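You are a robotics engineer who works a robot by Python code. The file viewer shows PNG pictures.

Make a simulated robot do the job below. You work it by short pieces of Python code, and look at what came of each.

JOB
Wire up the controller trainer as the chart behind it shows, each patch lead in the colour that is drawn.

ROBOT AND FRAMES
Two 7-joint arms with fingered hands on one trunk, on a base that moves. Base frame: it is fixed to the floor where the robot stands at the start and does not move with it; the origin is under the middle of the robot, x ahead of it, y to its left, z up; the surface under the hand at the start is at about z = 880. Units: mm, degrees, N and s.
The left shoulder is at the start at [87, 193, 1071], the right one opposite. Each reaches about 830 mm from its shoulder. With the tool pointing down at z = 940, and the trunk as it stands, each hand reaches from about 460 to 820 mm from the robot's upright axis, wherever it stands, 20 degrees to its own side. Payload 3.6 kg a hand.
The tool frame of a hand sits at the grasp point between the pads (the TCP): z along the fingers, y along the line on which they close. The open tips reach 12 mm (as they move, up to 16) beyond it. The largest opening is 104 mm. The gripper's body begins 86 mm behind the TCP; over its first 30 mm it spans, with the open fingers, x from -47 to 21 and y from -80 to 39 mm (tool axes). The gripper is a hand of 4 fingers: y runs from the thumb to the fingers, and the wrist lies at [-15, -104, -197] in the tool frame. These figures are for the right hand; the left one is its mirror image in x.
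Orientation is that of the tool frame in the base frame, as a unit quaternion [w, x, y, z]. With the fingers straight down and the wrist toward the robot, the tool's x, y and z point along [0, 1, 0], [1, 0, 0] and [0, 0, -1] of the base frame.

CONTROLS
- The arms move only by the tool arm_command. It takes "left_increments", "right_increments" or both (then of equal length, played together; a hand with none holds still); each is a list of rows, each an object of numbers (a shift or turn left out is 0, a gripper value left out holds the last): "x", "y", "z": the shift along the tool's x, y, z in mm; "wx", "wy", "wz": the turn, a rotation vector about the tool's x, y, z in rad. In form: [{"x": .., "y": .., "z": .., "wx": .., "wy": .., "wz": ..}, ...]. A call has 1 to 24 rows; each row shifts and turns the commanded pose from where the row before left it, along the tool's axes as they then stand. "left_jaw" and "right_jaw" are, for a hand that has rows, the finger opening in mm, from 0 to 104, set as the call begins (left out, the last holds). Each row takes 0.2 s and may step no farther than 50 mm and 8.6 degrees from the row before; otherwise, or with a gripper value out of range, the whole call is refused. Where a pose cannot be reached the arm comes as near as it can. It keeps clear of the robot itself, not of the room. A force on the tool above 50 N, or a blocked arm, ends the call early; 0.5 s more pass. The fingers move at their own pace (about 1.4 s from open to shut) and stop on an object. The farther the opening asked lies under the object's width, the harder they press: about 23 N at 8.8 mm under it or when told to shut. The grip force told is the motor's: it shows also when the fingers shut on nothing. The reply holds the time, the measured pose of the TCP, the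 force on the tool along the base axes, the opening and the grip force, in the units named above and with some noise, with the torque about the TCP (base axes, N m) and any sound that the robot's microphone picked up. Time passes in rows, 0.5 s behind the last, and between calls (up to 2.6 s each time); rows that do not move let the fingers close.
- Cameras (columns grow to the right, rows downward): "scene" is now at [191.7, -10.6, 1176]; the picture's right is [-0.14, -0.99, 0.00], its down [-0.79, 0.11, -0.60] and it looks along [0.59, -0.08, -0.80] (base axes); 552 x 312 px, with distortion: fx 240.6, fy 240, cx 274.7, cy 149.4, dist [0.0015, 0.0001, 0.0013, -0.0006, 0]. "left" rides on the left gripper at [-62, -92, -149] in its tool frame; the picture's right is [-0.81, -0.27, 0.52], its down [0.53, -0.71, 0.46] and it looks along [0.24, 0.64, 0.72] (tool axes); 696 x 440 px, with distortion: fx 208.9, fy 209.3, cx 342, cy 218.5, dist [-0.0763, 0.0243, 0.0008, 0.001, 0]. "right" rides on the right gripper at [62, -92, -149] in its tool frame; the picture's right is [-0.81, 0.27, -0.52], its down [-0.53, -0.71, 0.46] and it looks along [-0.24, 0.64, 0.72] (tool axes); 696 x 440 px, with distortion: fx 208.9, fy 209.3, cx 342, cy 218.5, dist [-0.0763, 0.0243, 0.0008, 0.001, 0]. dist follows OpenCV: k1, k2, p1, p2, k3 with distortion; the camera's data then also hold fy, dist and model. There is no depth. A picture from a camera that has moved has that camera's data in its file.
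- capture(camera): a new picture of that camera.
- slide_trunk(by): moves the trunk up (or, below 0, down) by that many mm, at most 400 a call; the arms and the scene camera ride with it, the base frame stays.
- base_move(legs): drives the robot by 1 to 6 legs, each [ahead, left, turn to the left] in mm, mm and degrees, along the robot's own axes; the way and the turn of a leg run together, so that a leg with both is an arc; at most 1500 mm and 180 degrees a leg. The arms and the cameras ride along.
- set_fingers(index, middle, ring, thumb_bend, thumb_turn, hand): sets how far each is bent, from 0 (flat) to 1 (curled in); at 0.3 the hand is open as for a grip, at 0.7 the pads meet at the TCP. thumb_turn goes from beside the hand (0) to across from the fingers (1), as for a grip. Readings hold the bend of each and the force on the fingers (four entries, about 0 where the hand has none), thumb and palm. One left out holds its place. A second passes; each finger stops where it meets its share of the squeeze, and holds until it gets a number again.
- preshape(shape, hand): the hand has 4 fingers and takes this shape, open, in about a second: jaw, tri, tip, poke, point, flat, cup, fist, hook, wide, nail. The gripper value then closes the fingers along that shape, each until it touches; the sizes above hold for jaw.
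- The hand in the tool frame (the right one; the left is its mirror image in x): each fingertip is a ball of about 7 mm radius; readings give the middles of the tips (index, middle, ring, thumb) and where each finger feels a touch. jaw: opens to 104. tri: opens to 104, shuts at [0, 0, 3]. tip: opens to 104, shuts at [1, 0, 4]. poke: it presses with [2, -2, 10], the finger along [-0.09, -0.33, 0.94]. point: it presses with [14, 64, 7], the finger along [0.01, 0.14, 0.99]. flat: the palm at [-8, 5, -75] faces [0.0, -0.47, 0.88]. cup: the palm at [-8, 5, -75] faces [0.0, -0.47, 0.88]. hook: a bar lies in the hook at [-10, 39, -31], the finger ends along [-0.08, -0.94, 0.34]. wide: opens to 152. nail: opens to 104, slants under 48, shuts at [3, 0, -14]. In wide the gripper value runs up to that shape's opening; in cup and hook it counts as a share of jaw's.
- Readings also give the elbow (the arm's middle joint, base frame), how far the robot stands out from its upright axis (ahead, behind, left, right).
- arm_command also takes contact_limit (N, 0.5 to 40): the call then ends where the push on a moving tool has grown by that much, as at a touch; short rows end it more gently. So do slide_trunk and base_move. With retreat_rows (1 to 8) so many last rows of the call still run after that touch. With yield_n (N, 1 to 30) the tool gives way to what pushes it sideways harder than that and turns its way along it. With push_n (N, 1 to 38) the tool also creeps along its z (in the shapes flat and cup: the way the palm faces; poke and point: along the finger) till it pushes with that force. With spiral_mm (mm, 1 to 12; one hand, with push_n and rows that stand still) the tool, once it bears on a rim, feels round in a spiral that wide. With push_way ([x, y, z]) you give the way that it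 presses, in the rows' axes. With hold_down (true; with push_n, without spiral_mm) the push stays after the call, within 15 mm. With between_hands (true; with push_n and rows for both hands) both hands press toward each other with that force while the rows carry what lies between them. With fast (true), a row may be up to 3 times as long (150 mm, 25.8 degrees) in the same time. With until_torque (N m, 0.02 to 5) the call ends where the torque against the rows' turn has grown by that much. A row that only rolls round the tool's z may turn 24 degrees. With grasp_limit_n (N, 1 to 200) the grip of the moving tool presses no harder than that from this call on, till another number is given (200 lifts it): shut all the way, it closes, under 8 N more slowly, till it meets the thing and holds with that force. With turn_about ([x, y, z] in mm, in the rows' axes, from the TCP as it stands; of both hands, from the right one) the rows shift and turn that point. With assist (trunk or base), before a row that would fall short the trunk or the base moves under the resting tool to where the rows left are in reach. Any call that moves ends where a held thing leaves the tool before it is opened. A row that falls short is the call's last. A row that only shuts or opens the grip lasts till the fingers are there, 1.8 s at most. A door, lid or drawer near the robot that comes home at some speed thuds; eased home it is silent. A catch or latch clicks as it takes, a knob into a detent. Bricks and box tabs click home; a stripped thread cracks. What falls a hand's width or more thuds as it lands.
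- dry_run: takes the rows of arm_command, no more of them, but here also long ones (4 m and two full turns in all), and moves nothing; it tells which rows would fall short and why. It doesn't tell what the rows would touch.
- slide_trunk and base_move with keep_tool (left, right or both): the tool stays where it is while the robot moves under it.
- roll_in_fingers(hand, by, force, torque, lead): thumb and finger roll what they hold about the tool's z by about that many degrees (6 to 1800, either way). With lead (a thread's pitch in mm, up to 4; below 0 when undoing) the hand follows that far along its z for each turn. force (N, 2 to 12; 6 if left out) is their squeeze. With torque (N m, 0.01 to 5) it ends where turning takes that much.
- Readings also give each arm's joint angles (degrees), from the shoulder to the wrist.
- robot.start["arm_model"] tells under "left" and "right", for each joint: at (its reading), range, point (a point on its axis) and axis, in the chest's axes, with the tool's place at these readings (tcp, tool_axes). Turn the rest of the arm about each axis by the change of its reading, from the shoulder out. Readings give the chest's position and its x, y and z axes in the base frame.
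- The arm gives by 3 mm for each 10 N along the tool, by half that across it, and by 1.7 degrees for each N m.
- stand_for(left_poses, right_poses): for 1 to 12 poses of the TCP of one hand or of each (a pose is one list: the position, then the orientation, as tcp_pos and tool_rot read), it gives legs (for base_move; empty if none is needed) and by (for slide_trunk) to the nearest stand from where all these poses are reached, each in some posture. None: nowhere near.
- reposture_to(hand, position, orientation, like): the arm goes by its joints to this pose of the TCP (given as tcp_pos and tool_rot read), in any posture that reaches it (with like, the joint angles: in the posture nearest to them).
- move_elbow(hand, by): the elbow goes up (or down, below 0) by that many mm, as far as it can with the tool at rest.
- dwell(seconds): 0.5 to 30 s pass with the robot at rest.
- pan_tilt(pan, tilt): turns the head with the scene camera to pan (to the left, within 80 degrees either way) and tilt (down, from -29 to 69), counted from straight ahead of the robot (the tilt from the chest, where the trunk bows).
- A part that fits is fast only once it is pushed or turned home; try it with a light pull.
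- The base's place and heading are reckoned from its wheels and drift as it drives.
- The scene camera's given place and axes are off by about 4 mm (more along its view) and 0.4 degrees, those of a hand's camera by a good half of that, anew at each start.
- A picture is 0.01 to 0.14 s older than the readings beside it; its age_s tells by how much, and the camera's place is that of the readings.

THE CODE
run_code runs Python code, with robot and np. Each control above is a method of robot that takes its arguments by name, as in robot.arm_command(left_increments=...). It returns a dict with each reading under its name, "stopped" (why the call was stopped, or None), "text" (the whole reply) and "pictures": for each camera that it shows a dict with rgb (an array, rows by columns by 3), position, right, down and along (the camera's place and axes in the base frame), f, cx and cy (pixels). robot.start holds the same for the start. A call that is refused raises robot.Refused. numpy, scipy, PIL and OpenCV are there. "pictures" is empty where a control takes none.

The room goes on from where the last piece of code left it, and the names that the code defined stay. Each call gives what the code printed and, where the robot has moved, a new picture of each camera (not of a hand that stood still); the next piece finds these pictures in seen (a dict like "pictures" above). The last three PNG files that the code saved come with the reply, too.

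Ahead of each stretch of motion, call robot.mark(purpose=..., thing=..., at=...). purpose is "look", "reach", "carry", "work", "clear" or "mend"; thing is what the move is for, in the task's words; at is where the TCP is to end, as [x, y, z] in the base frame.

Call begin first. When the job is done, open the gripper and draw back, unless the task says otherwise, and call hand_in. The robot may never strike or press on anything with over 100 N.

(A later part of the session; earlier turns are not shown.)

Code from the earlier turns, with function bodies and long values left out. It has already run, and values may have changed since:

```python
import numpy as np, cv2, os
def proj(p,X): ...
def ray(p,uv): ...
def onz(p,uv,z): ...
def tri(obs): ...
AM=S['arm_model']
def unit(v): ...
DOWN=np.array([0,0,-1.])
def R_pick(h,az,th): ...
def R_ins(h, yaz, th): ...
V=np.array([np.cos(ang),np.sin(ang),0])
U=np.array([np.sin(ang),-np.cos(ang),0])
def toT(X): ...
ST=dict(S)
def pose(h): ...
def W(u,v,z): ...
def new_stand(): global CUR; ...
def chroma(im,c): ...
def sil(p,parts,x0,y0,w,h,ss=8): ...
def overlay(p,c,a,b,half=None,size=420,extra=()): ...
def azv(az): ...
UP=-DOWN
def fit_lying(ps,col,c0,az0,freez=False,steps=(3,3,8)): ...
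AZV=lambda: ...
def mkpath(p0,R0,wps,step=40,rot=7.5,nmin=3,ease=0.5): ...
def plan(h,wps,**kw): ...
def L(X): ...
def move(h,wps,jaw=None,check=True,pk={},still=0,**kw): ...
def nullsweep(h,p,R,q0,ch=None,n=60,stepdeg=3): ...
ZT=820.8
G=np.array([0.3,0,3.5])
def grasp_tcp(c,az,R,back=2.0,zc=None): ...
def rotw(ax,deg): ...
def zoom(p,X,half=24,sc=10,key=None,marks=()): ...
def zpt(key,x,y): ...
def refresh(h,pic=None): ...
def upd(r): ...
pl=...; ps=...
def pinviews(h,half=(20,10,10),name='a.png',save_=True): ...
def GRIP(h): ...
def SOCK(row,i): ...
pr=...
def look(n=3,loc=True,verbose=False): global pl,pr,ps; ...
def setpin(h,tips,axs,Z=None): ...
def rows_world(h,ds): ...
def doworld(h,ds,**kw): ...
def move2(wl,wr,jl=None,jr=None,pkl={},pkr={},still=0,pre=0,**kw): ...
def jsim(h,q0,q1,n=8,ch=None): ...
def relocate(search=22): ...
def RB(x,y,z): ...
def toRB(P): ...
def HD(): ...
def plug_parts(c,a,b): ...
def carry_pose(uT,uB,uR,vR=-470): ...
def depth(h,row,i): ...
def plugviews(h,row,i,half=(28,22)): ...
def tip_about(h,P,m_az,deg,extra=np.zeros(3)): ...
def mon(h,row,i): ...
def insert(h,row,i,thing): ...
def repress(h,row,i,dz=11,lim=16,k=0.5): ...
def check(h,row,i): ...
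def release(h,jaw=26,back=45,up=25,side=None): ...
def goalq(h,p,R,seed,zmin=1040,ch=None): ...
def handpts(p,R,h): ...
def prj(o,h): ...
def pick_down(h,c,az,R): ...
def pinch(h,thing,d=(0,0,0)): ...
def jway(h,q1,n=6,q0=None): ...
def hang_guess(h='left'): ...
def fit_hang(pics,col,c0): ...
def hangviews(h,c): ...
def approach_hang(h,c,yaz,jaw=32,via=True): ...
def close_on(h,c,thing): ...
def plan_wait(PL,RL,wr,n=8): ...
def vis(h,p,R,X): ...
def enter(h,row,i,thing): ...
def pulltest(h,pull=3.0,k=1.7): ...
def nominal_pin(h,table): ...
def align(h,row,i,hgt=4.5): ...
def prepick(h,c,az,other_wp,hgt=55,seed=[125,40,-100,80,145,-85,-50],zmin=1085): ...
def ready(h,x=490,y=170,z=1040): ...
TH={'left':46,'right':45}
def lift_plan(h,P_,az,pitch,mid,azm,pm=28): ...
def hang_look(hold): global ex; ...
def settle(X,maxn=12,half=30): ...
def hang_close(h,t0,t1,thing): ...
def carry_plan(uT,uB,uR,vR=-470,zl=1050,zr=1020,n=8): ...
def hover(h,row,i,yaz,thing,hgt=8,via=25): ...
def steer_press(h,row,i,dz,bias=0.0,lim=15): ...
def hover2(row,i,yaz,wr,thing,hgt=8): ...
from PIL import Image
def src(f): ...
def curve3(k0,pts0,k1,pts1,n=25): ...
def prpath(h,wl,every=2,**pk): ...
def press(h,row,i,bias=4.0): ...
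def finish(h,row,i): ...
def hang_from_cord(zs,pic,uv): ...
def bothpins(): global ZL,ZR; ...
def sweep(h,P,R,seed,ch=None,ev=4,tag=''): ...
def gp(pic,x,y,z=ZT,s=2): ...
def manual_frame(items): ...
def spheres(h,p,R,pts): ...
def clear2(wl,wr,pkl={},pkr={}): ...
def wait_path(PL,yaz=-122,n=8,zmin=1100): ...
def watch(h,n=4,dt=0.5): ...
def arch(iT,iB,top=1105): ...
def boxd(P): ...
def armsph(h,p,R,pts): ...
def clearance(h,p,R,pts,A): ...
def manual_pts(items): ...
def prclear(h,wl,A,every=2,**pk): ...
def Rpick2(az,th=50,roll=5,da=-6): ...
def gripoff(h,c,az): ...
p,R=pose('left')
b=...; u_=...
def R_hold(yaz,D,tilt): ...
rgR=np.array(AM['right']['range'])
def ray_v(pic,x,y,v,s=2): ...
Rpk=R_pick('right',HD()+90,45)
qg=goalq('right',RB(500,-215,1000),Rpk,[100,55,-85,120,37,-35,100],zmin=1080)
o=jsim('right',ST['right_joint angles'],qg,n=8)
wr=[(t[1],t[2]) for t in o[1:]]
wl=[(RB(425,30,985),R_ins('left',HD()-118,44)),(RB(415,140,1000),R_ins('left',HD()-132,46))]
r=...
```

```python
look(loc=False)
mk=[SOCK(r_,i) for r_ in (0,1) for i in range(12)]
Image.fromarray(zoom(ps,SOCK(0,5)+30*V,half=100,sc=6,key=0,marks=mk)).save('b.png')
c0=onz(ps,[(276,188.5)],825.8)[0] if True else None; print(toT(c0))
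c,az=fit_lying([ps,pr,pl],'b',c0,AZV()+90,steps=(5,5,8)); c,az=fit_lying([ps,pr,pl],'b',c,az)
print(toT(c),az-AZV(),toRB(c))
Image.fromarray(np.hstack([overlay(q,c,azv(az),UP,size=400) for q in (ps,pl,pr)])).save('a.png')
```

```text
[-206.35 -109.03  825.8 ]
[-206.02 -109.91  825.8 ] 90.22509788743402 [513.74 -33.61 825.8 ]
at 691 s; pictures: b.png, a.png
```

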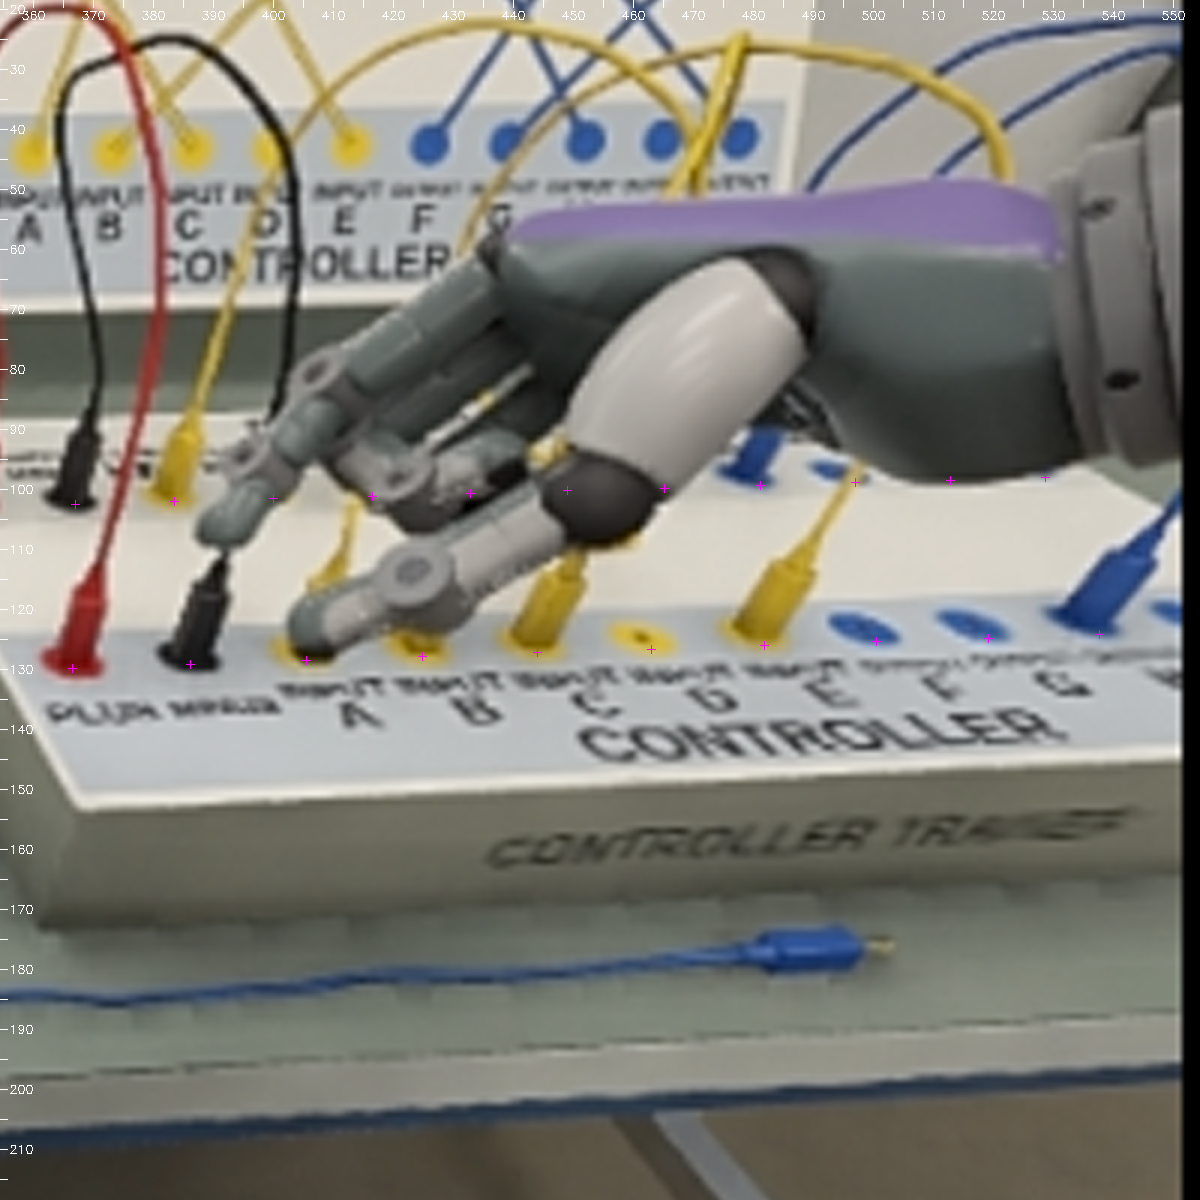

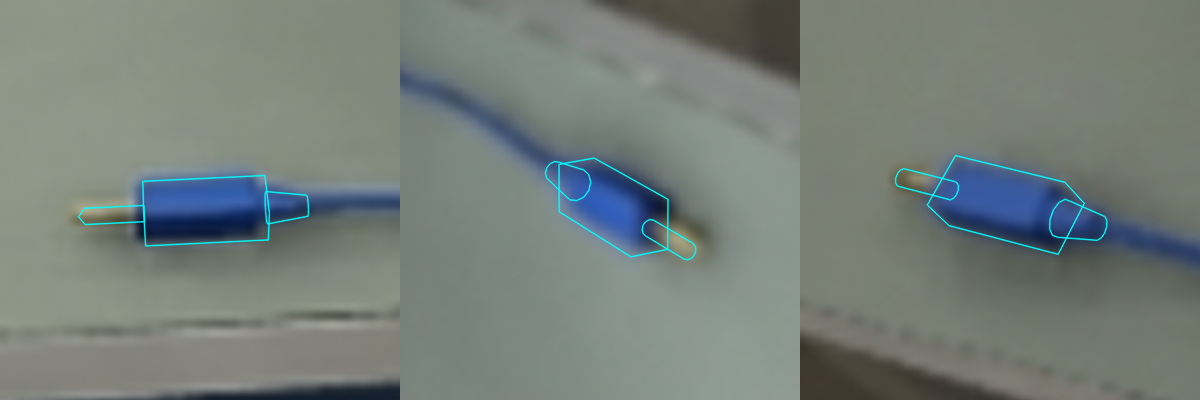

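```python
manual_frame([((0,0),zpt(0,72,662)),((0,5),zpt(0,641,637)),((0,7),zpt(0,863,628)),((0,8),zpt(0,973,625)),((1,1),zpt(0,70,498))])
c=c+1.0*azv(az); print(toT(c))
Rp=R_pick('right',az,45); tg=grasp_tcp(c,az,Rp,back=1.0); pre=tg+[0,0,35]
wr=[(pre+[0,0,45]+45*U,Rp),(pre,Rp)]; prpath('right',wr)
robot.mark(purpose="reach", thing="third blue lead: left plug", at=L(tg))
r=move('right',wr,pk=dict(step=35))
look(loc=False); p,R=pose('right'); tips=[p+R@np.array(t) for t in ST['right_fingertips']]
Image.fromarray(np.hstack([overlay(q,c,azv(az),UP,size=400,extra=tips[::3]) for q in (ps,pl,pr)])).save('a.png')
```

```text
shift [ 4.8  -0.18 11.76] res [-0.  -0.2  0.1  0.1 -0.   0.2 -0.1 -0.   0.1  0.   0.4]
robot T [-240.68 -625.89] heading rel 0.2
[-209.79 -112.04  825.8 ]
[ 91  80 -42 119  98 -50  51] e 0 tcp [ -40. -125.  991.] kn [   2.  -74. 1013.] cam [  21. -217. 1140.] elb [ 255. -466. 1042.] wr [ 110. -229. 1120.]
[ 91  70 -48 124  79 -49  67] e 0 tcp [-106. -116.  952.] kn [-64. -66. 973.] cam [ -45. -209. 1101.] elb [ 237. -425. 1011.] wr [  44. -221. 1080.]
[ 88  60 -53 125  61 -50  79] e 0 tcp [-166. -112.  905.] kn [-123.  -62.  926.] cam [-105. -204. 1054.] elb [ 209. -389.  973.] wr [ -16. -217. 1034.]
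[ 84  52 -57 124  48 -51  85] e 0 tcp [-206. -112.  864.] kn [-163.  -62.  885.] cam [-145. -205. 1013.] elb [ 183. -371.  941.] wr [ -57. -218.  993.]
right t 692.4 stop: None | T [-205.9 -114.7  862.2] F [-0.3, -0.6, -0.7] w 31.8 ff 0.0 q [ 82  52 -55 125  48 -51  85] elbowT [ 182. -371.  935.]
   err [-2.52 -0.88 -2.06] deg 0.24
at 692 s; pictures: scene, right, a.png
```

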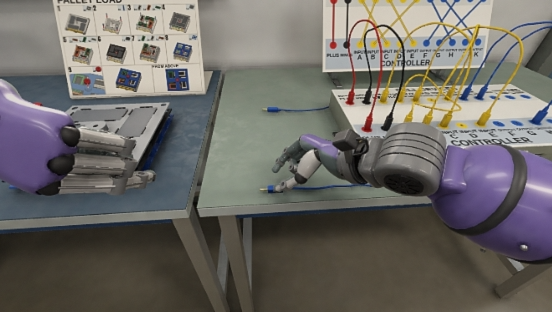

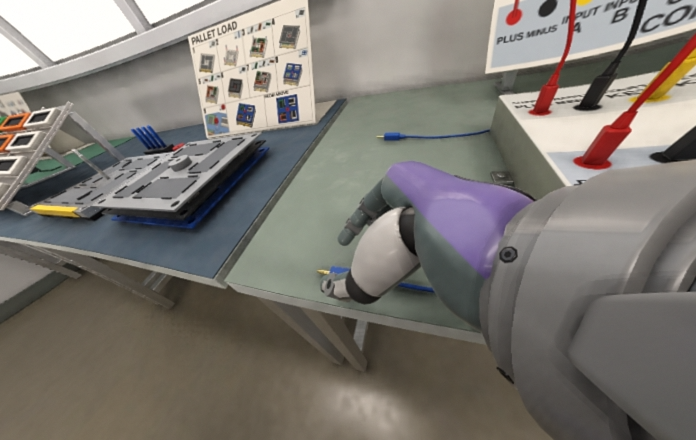

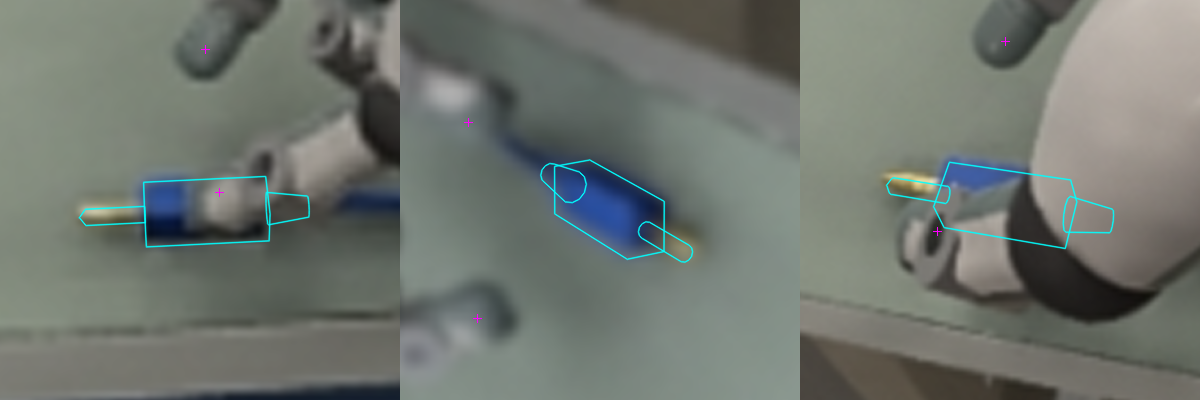

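```python
c=c+1.0*V
tg=grasp_tcp(c,az,Rp,back=0.5); tg[2]=ZT+8.3-(Rp@G)[2]
r=move('right',[(tg+[0,0,9],Rp)],pk=dict(step=20,nmin=2))
refresh('right')
r=move('right',[(tg+[0,0,-4],Rp)],pk=dict(step=5),contact_limit=2.0,check=False)
gripoff('right',c,az)
```

```text
right t 693.3 stop: None | T [-207.6 -109.9  839.8] F [-0.9, -0.2, 0.5] w 31.8 ff 0.1 q [ 80  51 -56 123  45 -49  84] elbowT [ 179. -374.  924.]
   err [ 0.85  1.26 -0.56] deg 0.09
right t 694.6 stop: stopped in row 4 (right hand): the force on the tool changed by as much as was asked; the commanded pose now lies on the row's line, as far along as the tool got | T [-207.8 -109.7  831.4] F [-0.1, 0.0, 0.1] w 31.9 ff 0.0 q [ 79  50 -56 122  44 -48  83] elbowT [ 176. -379.  920.]
   err [0.95 1.56 4.04] deg 0.09
grip - plug [ 0.8  -0.38  3.25] [[-0.9, 23.0, 4.8], [-8.3, -3.8, -47.2], [-24.9, -6.8, -56.3], [0.2, -24.2, 3.5]] [0.0, 0.0, 0.0, 0.1, 0.3, 0.1]
at 695 s; pictures: scene, right, a.png
```

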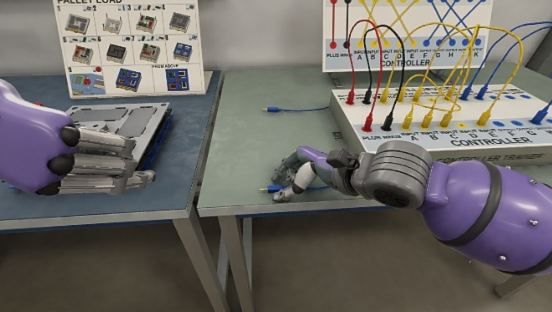

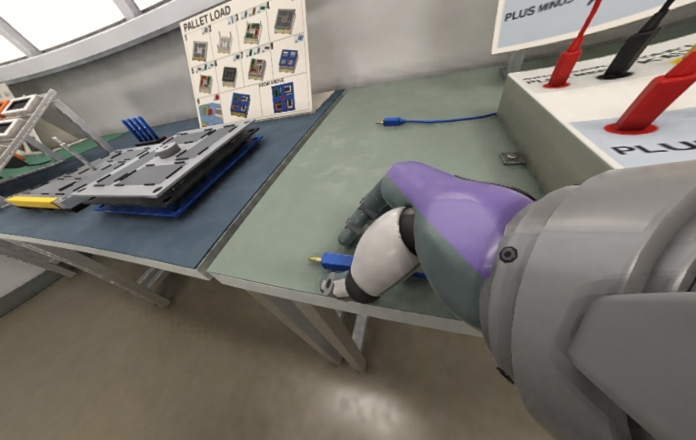

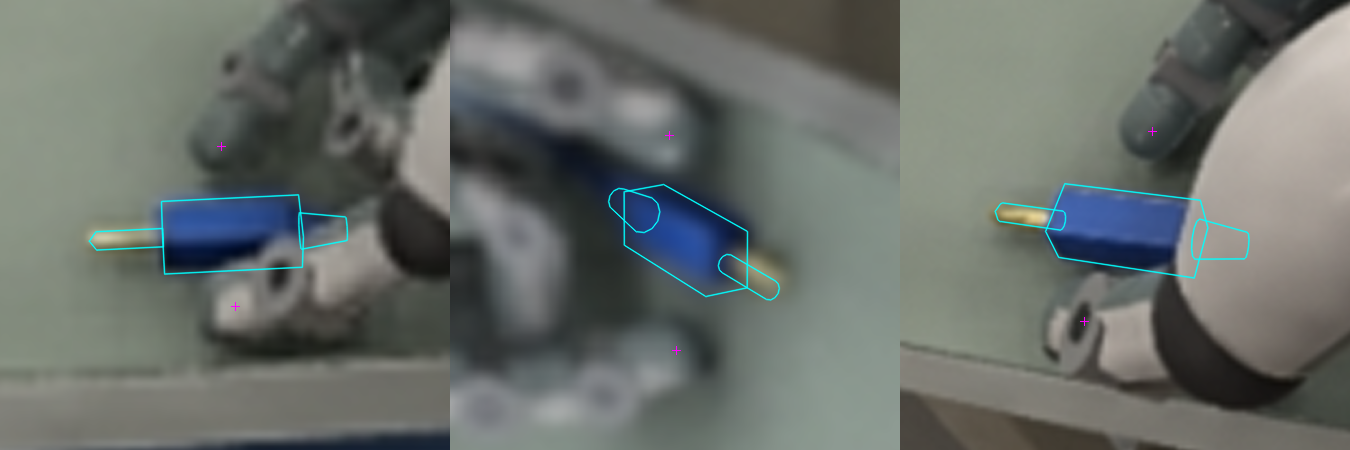

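```python
r=pinch('right','third blue lead: left plug',d=np.array([0,0,-0.6]))
TH['right']=45; nominal_pin('right',True); look(loc=False); pinviews('right',half=(20,20,20))
p,R=pose('right')
Ph=RB(465,-65,1232)
w=[(p+[0,0,45]+10*U,R),(RB(500,-95,1000),R_hold(25,-65,70)),(RB(470,-125,1110),R_hold(65,-20,48)),(RB(455,-110,1190),R_hold(105,35,30)),(Ph,R_hold(135,90,20))]
prpath('right',w,step=30)
rows=plan('right',w,step=30); print(len(rows),robot.dry_run(right_increments=rows[:24])['text'][:300])
wl=[(RB(395,105,915),R_ins('left',HD()-135,46))]; prpath('left',wl); clear2(wl,w,pkr=dict(step=30))
```

```text
right t 696.9 stop: None | T [-208.3 -109.2  832. ] F [-1.3, 0.1, 0.9] w 9.2 ff 4.6 q [ 79  50 -56 122  44 -48  83] elbowT [ 176. -379.  920.]
[[1.1, 12.7, 4.3], [-8.3, -3.1, -56.2], [-24.6, -6.8, -63.9], [1.1, -10.6, 2.9]] [4.6, 0.1, 0.1, 0.0, 5.4, 0.0]
[ 81  51 -56 123  47 -49  83] e 0 tcp [-204. -109.  847.] kn [-161.  -59.  868.] cam [-143. -201.  996.] elb [ 181. -376.  929.] wr [ -55. -214.  975.]
[ 91  54 -54 123  62 -55  74] e 0 tcp [-188. -112.  903.] kn [-152.  -59.  928.] cam [-130. -201. 1055.] elb [ 192. -364.  968.] wr [ -39. -206. 1041.]
[103  55 -53 119  81 -64  55] e 0 tcp [-164. -119.  960.] kn [-142.  -62.  991.] cam [-112. -203. 1117.] elb [ 194. -351. 1009.] wr [ -21. -190. 1117.]
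[112  52 -52 112  92 -76  39] e 0 tcp [-145. -127. 1007.] kn [-139.  -68. 1043.] cam [ -99. -207. 1168.] elb [ 185. -333. 1039.] wr [ -13. -177. 1181.]
[119  50 -50 106  99 -84  23] e 0 tcp [-131. -136. 1045.] kn [-142.  -80. 1084.] cam [ -83. -217. 1205.] elb [ 175. -321. 1061.] wr [  -8. -171. 1228.]
[124  46 -49 101 104 -93  10] e 0 tcp [-121. -146. 1078.] kn [-147.  -98. 1119.] cam [ -70. -229. 1236.] elb [ 161. -308. 1083.] wr [ -10. -169. 1271.]
[ 130   41  -49   96  107 -100   -2] e 0 tcp [-117. -155. 1107.] kn [-158. -117. 1148.] cam [ -63. -237. 1265.] elb [ 142. -296. 1107.] wr [ -21. -169. 1309.]
[ 133   38  -47   92  109 -104  -13] e 0 tcp [-120. -161. 1135.] kn [-169. -138. 1177.] cam [ -54. -245. 1287.] elb [ 127. -288. 1124.] wr [ -30. -174. 1339.]
[ 136   34  -46   89  111 -108  -25] e 0 tcp [-124. -167. 1160.] kn [-179. -160. 1202.] cam [ -45. -250. 1306.] elb [ 111. -282. 1141.] wr [ -39. -181. 1367.]
[ 139   31  -44   85  112 -112  -37] e 0 tcp [-130. -170. 1183.] kn [-186. -180. 1222.] cam [ -37. -249. 1324.] elb [  95. -278. 1157.] wr [ -49. -188. 1391.]
[ 142   30  -45   82  115 -112  -51] e 0 tcp [-139. -170. 1203.] kn [-190. -196. 1241.] cam [ -28. -239. 1335.] elb [  88. -280. 1172.] wr [ -53. -190. 1408.]
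[ 144   26  -45   78  117 -112  -64] e 0 tcp [-159. -165. 1220.] kn [-201. -207. 1256.] cam [ -30. -220. 1343.] elb [  72. -277. 1182.] wr [ -62. -185. 1421.]
[ 145   24  -45   74  118 -112  -75] e 0 tcp [-177. -161. 1232.] kn [-210. -211. 1265.] cam [ -38. -201. 1348.] elb [  58. -274. 1190.] wr [ -73. -178. 1429.]
25 every row is in reach
right fingertips at the last pose, as now bent (base frame): [[246.0, 92.0, 1221.0], [237.0, 73.0, 1280.0], [242.0, 82.0, 1296.0], [265.0, 80.0, 1227.0]]
[ 122   78  -75  127  136  -58 -108] e 0 tcp [-371. -220.  978.] kn [-350. -270. 1020.] cam [-541. -269. 1036.] elb [-733. -452. 1069.] wr [-538. -246. 1125.]
[ 115   77  -80  131  130  -50 -112] e 0 tcp [-347. -231.  915.] kn [-327. -282.  957.] cam [-518. -273.  974.] elb [-730. -443. 1054.] wr [-514. -251. 1063.]
clearance (171, 2, 6) [172, 171, 173, 180, 178, 179, 185, 187, 190, 195, 201, 208, 216, 223, 229, 235, 240, 244, 247, 250, 254, 259, 262, 265, 267, 268]
at 697 s; pictures: scene, right, a.png
```

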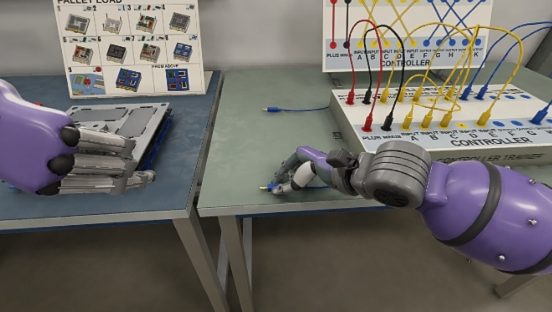

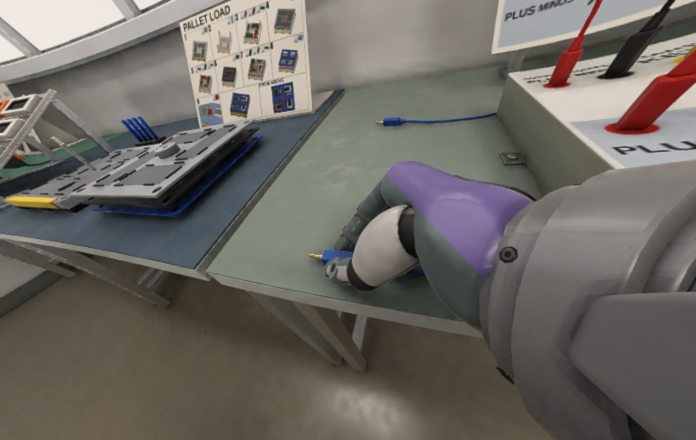

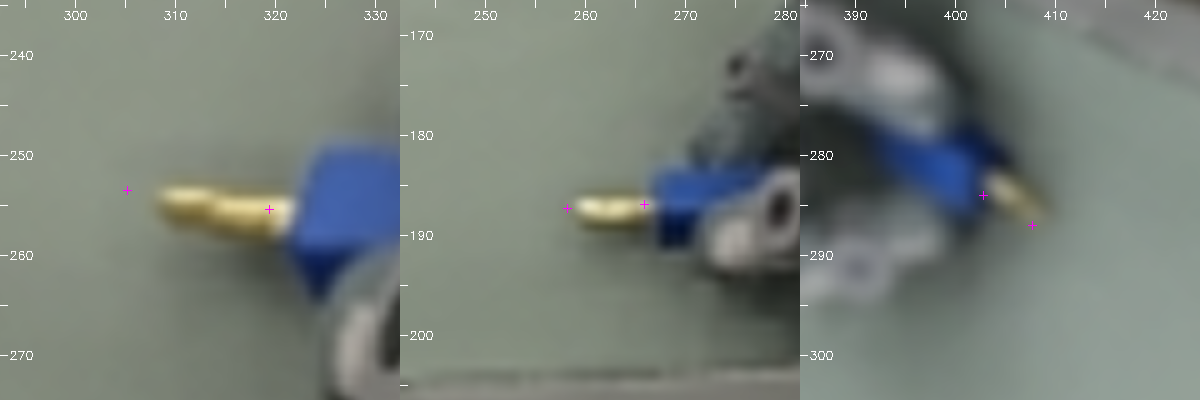

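```python
robot.mark(purpose="carry", thing="third blue lead: lift", at=L(Ph))
r=doworld('right',[[0,0,3],[0,0,8]+2*U,[0,0,12]+4*U]); print(ST['right_fingertips'],ST['right_finger forces'],ST['right_touch'])
go=ST['right_finger forces'][0]>7.5 and ST['right_gripper_width']>4
if go:
    r=move2(wl,w,pkr=dict(step=30,rot=8.2))
    print(ST['right_fingertips'],ST['right_finger forces'])
```

```text
t 697.9 stop  | moved uvz [ 8.02 -0.31 22.5 ] F uvz [ 0.18 -0.47 -0.3 ] Tq [0.0, -0.01, 0.05] w 9.0 ff 4.6 4.4
[[1.1, 12.7, 4.3], [-8.1, -1.6, -56.3], [-24.6, -5.1, -63.9], [0.5, -11.3, 3.8]] [4.6, 0.0, 0.0, 0.1, 4.4, 0.0] [[0.6, 6.7, 4.0], None, None, [0.2, -4.9, 2.5]]
at 698 s; pictures: scene, right
```

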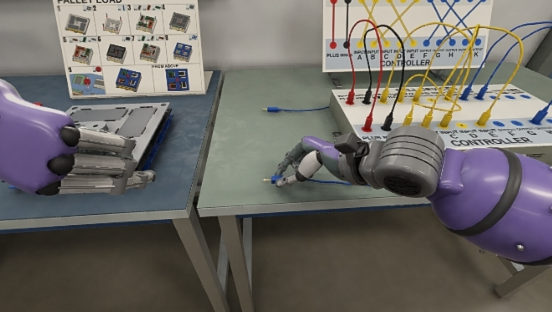

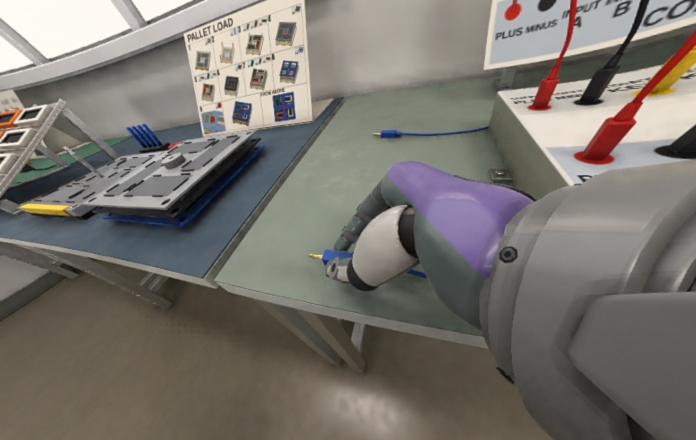

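```python
r=upd(robot.arm_command(right_increments=rows_world('right',[[0,0,8]+3*U,[0,0,12]+4*U]),grasp_limit_n=23)); print(r['right_finger forces'],r['right_gripper_width'])
if r['right_finger forces'][0]>7:
    r=move2(wl,w[1:],pkr=dict(step=30,rot=8.2))
    print(ST['right_fingertips'],ST['right_finger forces'])
    upd(robot.dwell(seconds=3.0))
```

```text
[8.7, 0.0, 0.0, 0.0, 8.6, 0.0] 9.4
left t 703.9 stop: None | T [-345.2 -231.6  914. ] F [0.8, -0.2, 0.3] w 34.0 ff 0.0 q [ 113   77  -79  131  129  -50 -112] elbowT [-730. -445. 1052.]
   err [ 0.01 -1.62 -1.  ]
right t 703.9 stop: None | T [-174.8 -160.  1231. ] F [0.1, 0.8, 0.3] w 8.6 ff 8.8 q [ 147   26  -50   74  121 -109  -77] elbowT [  69. -278. 1196.]
   err [ 1.21 -2.   -1.  ]
[[1.8, 11.7, 4.4], [-8.5, -2.3, -59.0], [-24.3, -3.8, -66.1], [0.2, -10.9, 3.3]] [8.8, 0.0, 0.0, 0.1, 8.9, 0.1]
at 707 s; pictures: scene, right, left
```

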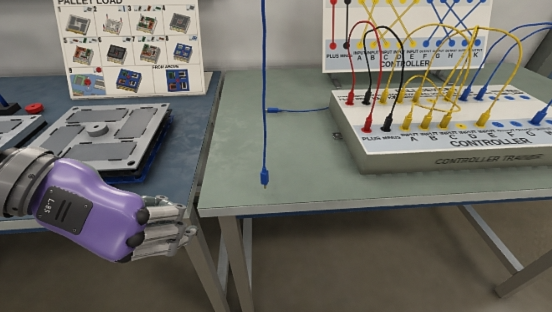

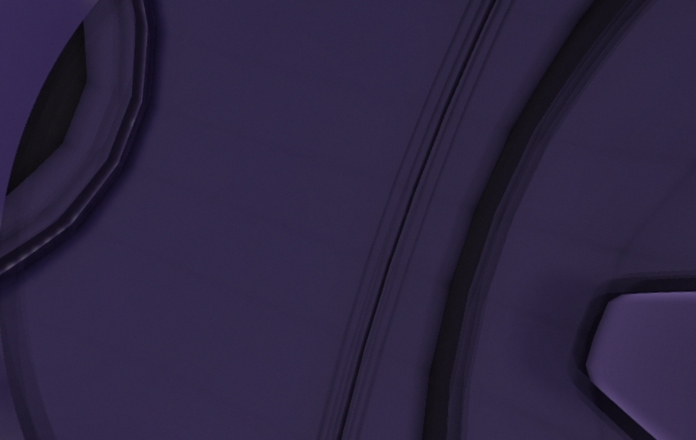

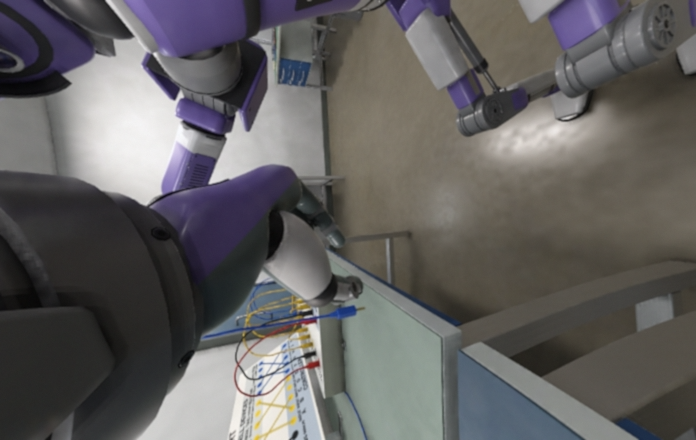

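```python
look(1,loc=False)
ex,res=tri([(ps,(264.5,177)),(pl,(347,312))]); print(toRB(ex),res)
settle(ex,half=25); look(loc=False)
Image.fromarray(np.hstack([zoom(ps,ex,half=20,sc=10,key=0,marks=[ex]),zoom(pl,ex,half=25,sc=8,key=1,marks=[ex])])).save('a.png')
d=toRB(ex)-toRB(pose('right')[0]); print(d,np.degrees(np.arctan2(d[1],d[0])))
```

```text
[503.26 -12.12 873.74] [array([0., 0.]), array([-0. ,  0.1])]
settle [1] 708.9
[  37.65   55.62 -359.06] 55.9095483560251
at 709 s; pictures: scene, a.png
```

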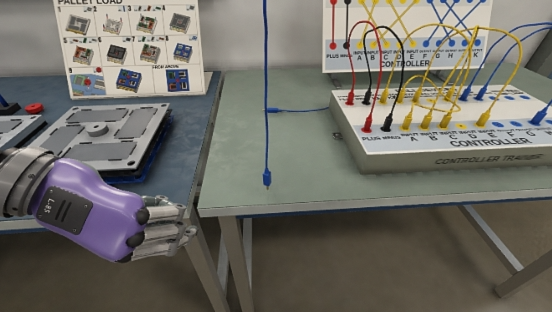

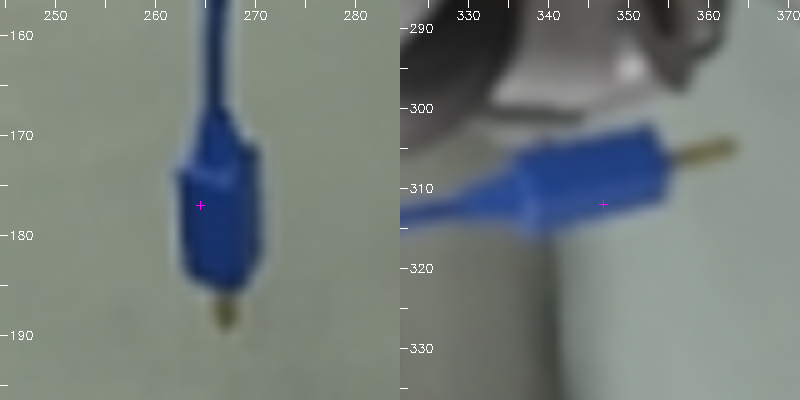

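```python
tip,res=tri([zpt(0,227,333),zpt(1,739,146)]); c=tip+[0,0,31]; print(toRB(c),toT(c),res)
p,R=pose('right'); d=toRB(c)-toRB(p+R@GRIP('right')); D=np.degrees(np.arctan2(d[1],d[0])); print(d,D,'faces',2*D-135)
def faceaz(pics,c,col='b'):
    out=[]
    for a in range(0,180,10):
        e=0
        for p in pics:
            parts=plug_parts(c,DOWN,azv(HD()+a)); uv=proj(p,np.vstack(parts[:2])); x0,y0=np.floor(uv.min(0)).astype(int)-4; x1,y1=np.ceil(uv.max(0)).astype(int)+4
            e+=((sil(p,parts[:3],x0,y0,x1-x0,y1-y0)-chroma(p['rgb'][y0:y1,x0:x1],col))**2).sum()
        out.append((a,int(e)))
    return out
ims=[np.hstack([overlay(q,c,DOWN,azv(HD()+a),size=300) for a in (-20,10,40,70)]) for q in (ps,pl)]
Image.fromarray(np.vstack(ims)).save('a.png')
for yz in (-175,-185,-195):
    R=R_ins('left',HD()+yz,46); e=unit(np.r_[R[:2,2],0]); tg=c+[0,0,1.5]+1.0*e-R@np.array([0,-1,3.5])
    print(yz); prpath('left',[(tg-50*e+[0,0,12],R),(tg,R)],every=4,step=25)
    print(robot.dry_run(left_increments=plan('left',[(tg-50*e+[0,0,12],R),(tg,R)],step=25))['text'][:120])
```

```text
[499.59 -16.19 874.22] [-225.94 -126.21  874.22] [array([-0. , -0.2]), array([ 0.1, -0.2])]
[  33.52   50.85 -354.5 ] 56.60892408196522 faces -21.78215183606956
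-175
[ 113   77  -79  131  130  -50 -112] e 0 tcp [-348. -232.  917.] kn [-328. -283.  959.] cam [-519. -274.  975.] elb [-731. -445. 1055.] wr [-515. -252. 1064.]
[ 114   47  -79   94  138  -78 -137] e 0 tcp [-302. -150.  899.] kn [-308. -205.  941.] cam [-473. -108.  958.] elb [-644. -312. 1031.] wr [-459.  -90. 1047.]
[ 114   28  -81   75  136  -87 -146] e 0 tcp [-227. -127.  878.] kn [-245. -179.  920.] cam [-385.  -49.  937.] elb [-555. -256. 1021.] wr [-368.  -35. 1026.]
every row is in reach
left fingertips at the last pose, as now bent (base frame): [[251.0, 137.0, 873.0], [265.0, 175.0,
-185
[ 113   66  -78  117  135  -61 -123] e 0 tcp [-335. -195.  912.] kn [-325. -248.  954.] cam [-511. -203.  971.] elb [-705. -389. 1044.] wr [-503. -183. 1060.]
[ 115   37  -79   78  138  -93 -147] e 0 tcp [-293. -131.  897.] kn [-310. -183.  939.] cam [-451.  -53.  955.] elb [-598. -277. 1031.] wr [-434.  -39. 1044.]
[ 115   22  -81   65  136  -98 -154] e 0 tcp [-228. -127.  878.] kn [-254. -175.  920.] cam [-370.  -23.  937.] elb [-523. -244. 1024.] wr [-350.  -12. 1026.]
every row is in reach
left fingertips at the last pose, as now bent (base frame): [[249.0, 141.0, 873.0], [270.0, 176.0,
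-195
[ 114   58  -78  105  137  -71 -130] e 0 tcp [-326. -170.  911.] kn [-324. -224.  953.] cam [-502. -154.  970.] elb [-681. -352. 1038.] wr [-491. -135. 1059.]
[ 117   28  -80   65  137 -104 -156] e 0 tcp [-289. -117.  897.] kn [-314. -165.  939.] cam [-433.  -15.  955.] elb [-556. -255. 1035.] wr [-414.   -4. 1044.]
[ 118   15  -86   55  138 -107 -164] e 0 tcp [-228. -127.  878.] kn [-262. -170.  920.] cam [-349.    1.  937.] elb [-487. -234. 1036.] wr [-328.    8. 1026.]
every row is in reach
left fingertips at the last pose, as now bent (base frame): [[249.0, 145.0, 873.0], [275.0, 176.0,
at 709 s; pictures: scene, a.png
```

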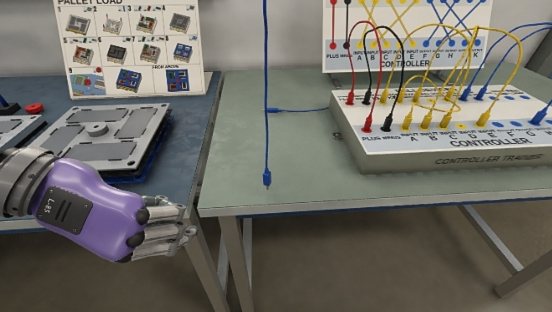

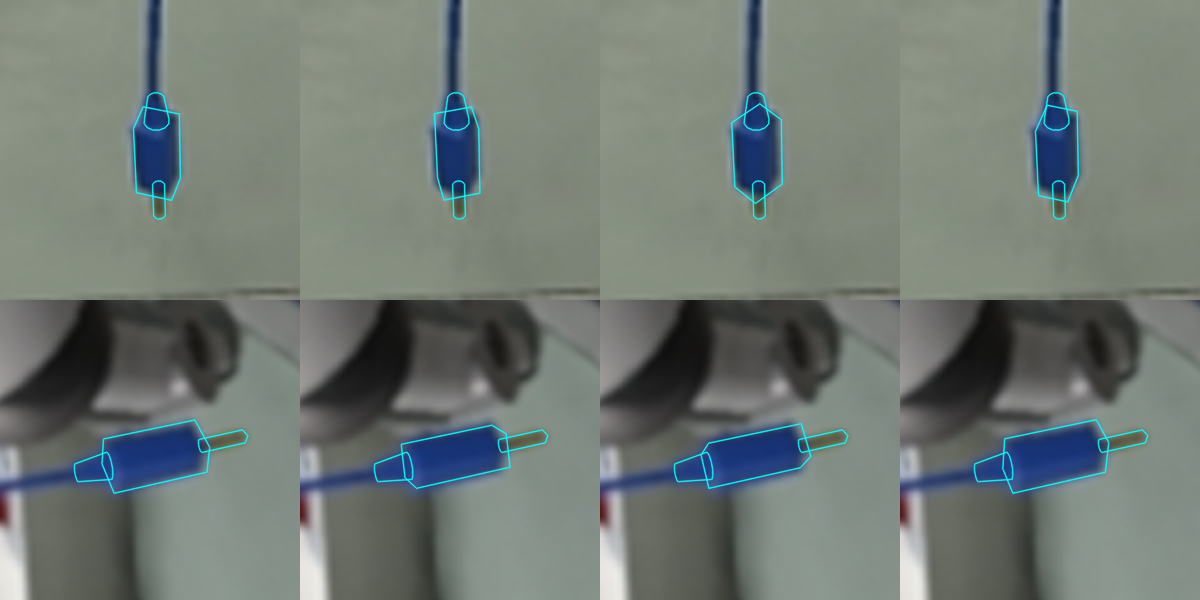

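```python
robot.mark(purpose="reach", thing="third blue lead: hanging plug", at=L(c))
R=R_ins('left',HD()-187,46); e=unit(np.r_[R[:2,2],0]); tg=c+[0,0,1.5]+1.0*e-R@np.array([0,-1,3.5])
r=move('left',[(tg-55*e+[0,0,12],R),(tg,R)],pk=dict(step=25))
upd(robot.dwell(seconds=0.5)); settle(c); look(loc=False); hangviews('left',c)
```

```text
left t 711.2 stop: None | T [-224.  -125.6  876. ] F [1.7, -1.0, 0.4] w 34.0 ff 0.0 q [ 116   20  -82   61  136 -101 -156] elbowT [-512. -240. 1026.]
   err [ 2.34 -3.03 -2.15] deg 0.33
settle [15, 11] 713.7
at 714 s; pictures: scene, left, a.png
```

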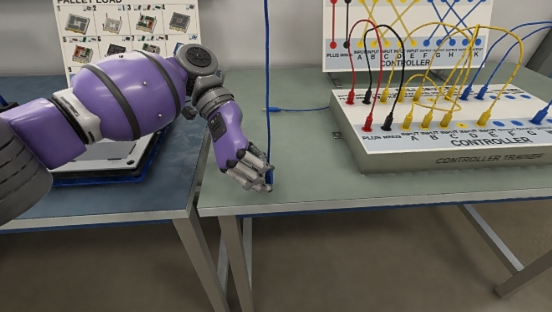

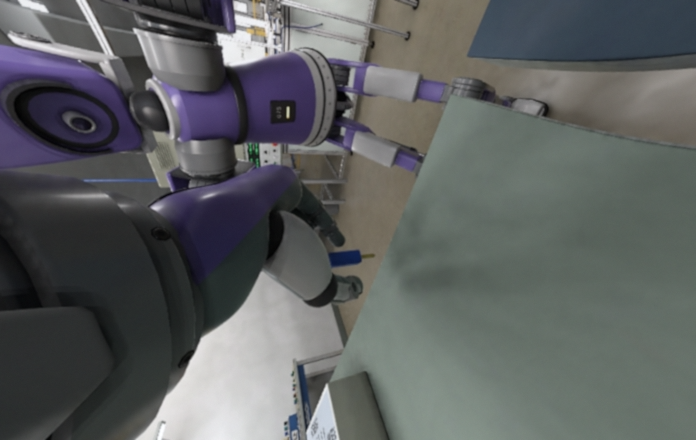

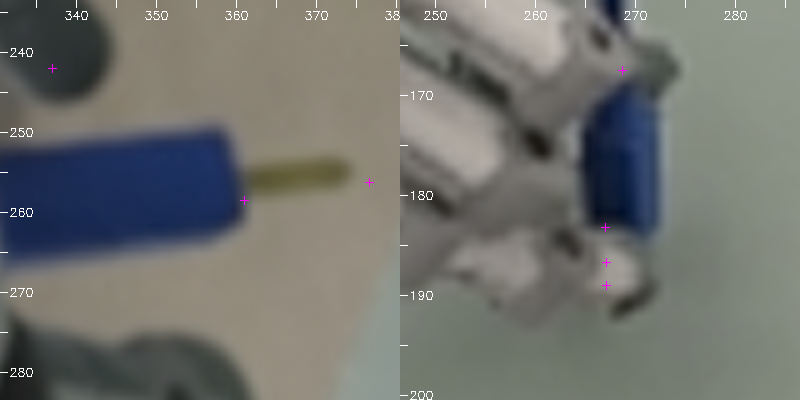

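```python
TH['left']=46
hang_close('left',(353,170),(625,286),'third blue lead: hanging plug')
print(ST['left_finger forces'],ST['right_finger forces'])
```

```text
[array([-0.6,  1.3]), array([-0.5,  0.5])] plug - grip (e,y,z) [ 0.94  3.32 -0.48]
left t 715.4 stop: None | T [-224.9 -130.   876.7] F [-1.1, -0.5, -0.4] w 11.2 ff 15.4 q [ 116   20  -82   63  136 -100 -155] elbowT [-516. -243. 1026.]
[[-0.9, 12.9, 3.0], [9.4, -2.6, -48.9], [25.4, -6.5, -58.4], [0.2, -9.0, 1.6]]
[15.4, 0.0, 0.0, 0.1, 15.4, 0.0] [9.4, 0.0, 0.1, 0.1, 9.2, 0.0]
at 716 s; pictures: scene, left, a.png
```

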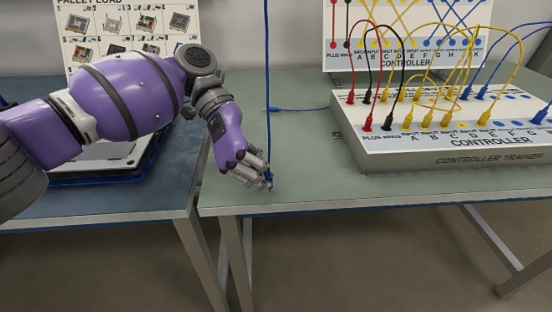

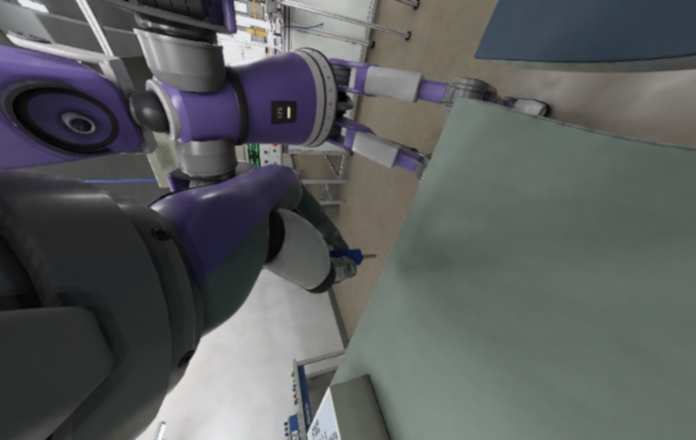

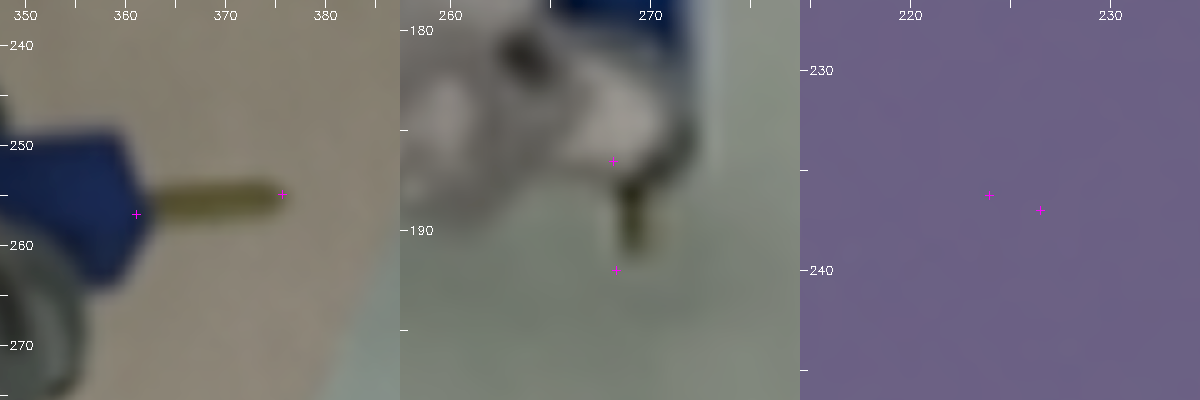

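```python
setpin('left',[(287,196),(632,256),None],[(155,205),(630,190),None])
wr=[(RB(530,-150,1205),R_hold(128,100,10)),(RB(592,-215,1172),R_ins('right',HD()+122,45))]
wl=[(RB(465,25,950),R_ins('left',HD()-158,46)),(RB(400,-30,1050),R_ins('left',HD()-122,45))]
prpath('right',wr); prpath('left',wl); clear2(wl,wr)
n=max(len(plan('left',wl)),len(plan('right',wr))); a=mkpath(*pose('left'),wl,nmin=n)[0]; b=mkpath(*pose('right'),wr,nmin=n)[0]
print([(int(np.linalg.norm(x-y)),int(np.degrees(np.arctan2(*(toRB(x)-toRB(y))[1::-1])))) for x,y in zip(a,b)])
```

```text
left tip T [-224.9  -131.79  842.4 ] [array([-0.1,  0.1]), array([-0.7,  0.7])] axis uv [1.5 2.9] plane res [0.2, 1.2] tool (array([-24.23,   1.68,  25.66]), array([-0.7 , -0.06,  0.71])) dir from grip [-0.71 -0.01  0.7 ]
[ 147   26  -50   74  121 -110  -77] e 0 tcp [-174. -160. 1233.] kn [-207. -210. 1266.] cam [ -34. -199. 1348.] elb [  68. -281. 1197.] wr [ -69. -176. 1430.]
[ 143   33  -48   74  119 -107  -83] e 0 tcp [-127. -124. 1218.] kn [-160. -174. 1253.] cam [  21. -177. 1318.] elb [ 104. -287. 1170.] wr [  -4. -155. 1403.]
[ 136   39  -46   69  117 -103  -93] e 0 tcp [ -68.  -73. 1194.] kn [-100. -121. 1232.] cam [  86. -141. 1272.] elb [ 134. -296. 1139.] wr [  75. -119. 1360.]
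[ 133   41  -44   59  116 -102 -100] e 0 tcp [ -27.  -33. 1172.] kn [ -58.  -78. 1214.] cam [ 130. -110. 1234.] elb [ 140. -297. 1123.] wr [ 130.  -87. 1322.]
[ 116   21  -82   64  136 -100 -155] e 0 tcp [-226. -130.  878.] kn [-254. -177.  920.] cam [-364.  -20.  937.] elb [-516. -243. 1025.] wr [-344.  -10. 1026.]
[ 116   32  -80   79  138  -90 -144] e 0 tcp [-250. -139.  904.] kn [-268. -191.  946.] cam [-406.  -58.  963.] elb [-574. -265. 1032.] wr [-388.  -44. 1052.]
[ 119   44  -78   96  138  -76 -129] e 0 tcp [-265. -156.  940.] kn [-270. -210.  982.] cam [-437. -116.  999.] elb [-628. -298. 1047.] wr [-423.  -98. 1088.]
[ 124   52  -78  111  135  -61 -110] e 0 tcp [-264. -177.  978.] kn [-255. -230. 1021.] cam [-440. -181. 1038.] elb [-660. -327. 1070.] wr [-431. -160. 1127.]
[135  54 -81 124 124 -47 -82] e 0 tcp [-241. -203. 1019.] kn [-219. -253. 1061.] cam [-410. -250. 1079.] elb [-667. -338. 1108.] wr [-406. -227. 1168.]
[148  49 -86 131 109 -40 -51] e 0 tcp [-212. -226. 1050.] kn [-180. -270. 1092.] cam [-369. -304. 1112.] elb [-650. -336. 1159.] wr [-369. -280. 1200.]
clearance (210, 2, 2) [229, 226, 223, 224, 224, 220, 218, 217, 213, 210, 210]
[(360, 59), (351, 73), (337, 89), (325, 98), (315, 105), (308, 111), (302, 116), (296, 121), (293, 127), (292, 133), (293, 136)]
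at 716 s; pictures: none, as the robot has not moved
```

```python
robot.mark(purpose="carry", thing="third blue lead to LASER and OUTPUT F", at=L(W(470,116,1172)))
r=move2(wl,wr)
if r is not None and not r['stopped']:
    x,y,hd=ST['robot x, y, heading']; P0=np.array([x,y,0.]); d=rotw(UP,-hd)@(W(268,-484,0)-P0); print(d)
    r=upd(robot.base_move(legs=[[float(d[0]),float(d[1]),0.]])); new_stand(); print(r['stopped'],r['time'],r['left_gripper_width'],r['right_gripper_width'])
```

```text
left t 718.5 stop: None | T [-210.1 -226.7 1049.7] F [-0.1, -0.5, 0.6] w 9.6 ff 20.1 q [149  49 -87 131 109 -40 -50] elbowT [-650. -336. 1161.]
   err [-0.43 -1.9  -0.3 ]
right t 718.5 stop: None | T [ -29.2  -33.6 1170.9] F [-0.8, 0.0, 0.8] w 8.9 ff 9.4 q [ 133   41  -44   60  116 -101  -99] elbowT [ 141. -300. 1122.]
   err [-0.9  1.6 -1.1]
[ 140.15 -508.93    0.  ]
None 723.8 9.5 8.9
at 724 s; pictures: scene, right, left
```

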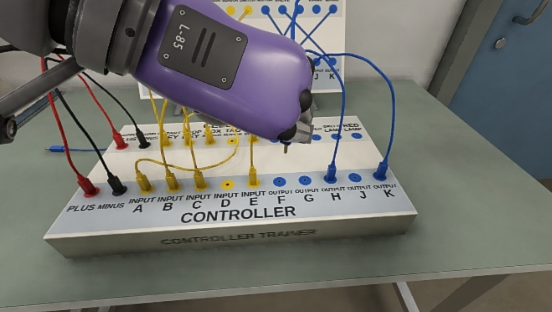

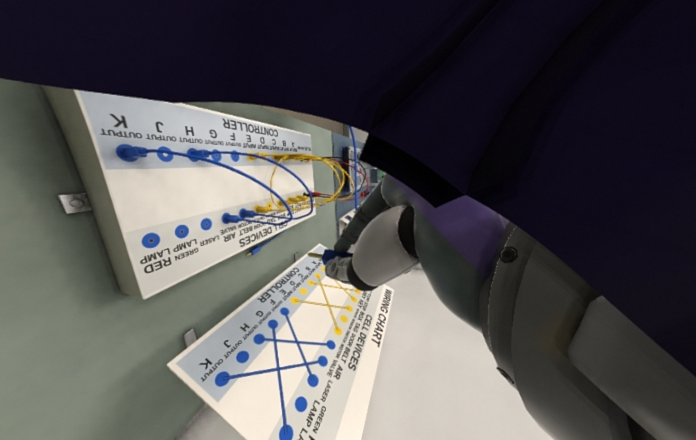

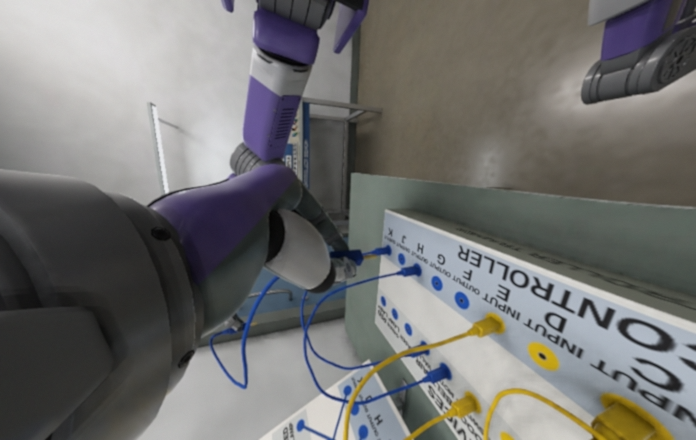

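```python
relocate(search=22)
Image.fromarray(zoom(pl,(280,340),half=100,sc=5,key=7,marks=[pose('right')[0]])).save('b.png')
Image.fromarray(pr['rgb']).resize((1392,880),Image.LANCZOS).save('r.png')
bothpins(); print(toT(pl['position']),toT(pr['position']))
```

```text
sockets seen [8, 6, 7] O [446.85 -24.27 880.88] ang 16.33 robot T [ 271.09 -486.41] heading rel -0.2 L [ 303.87  -80.79 1050.17] R [ 484.89  107.44 1171.93]
[ 147.97 -160.26 1109.79] [ 641.74   30.77 1233.34]
at 724 s; pictures: b.png, r.png, a.png
```

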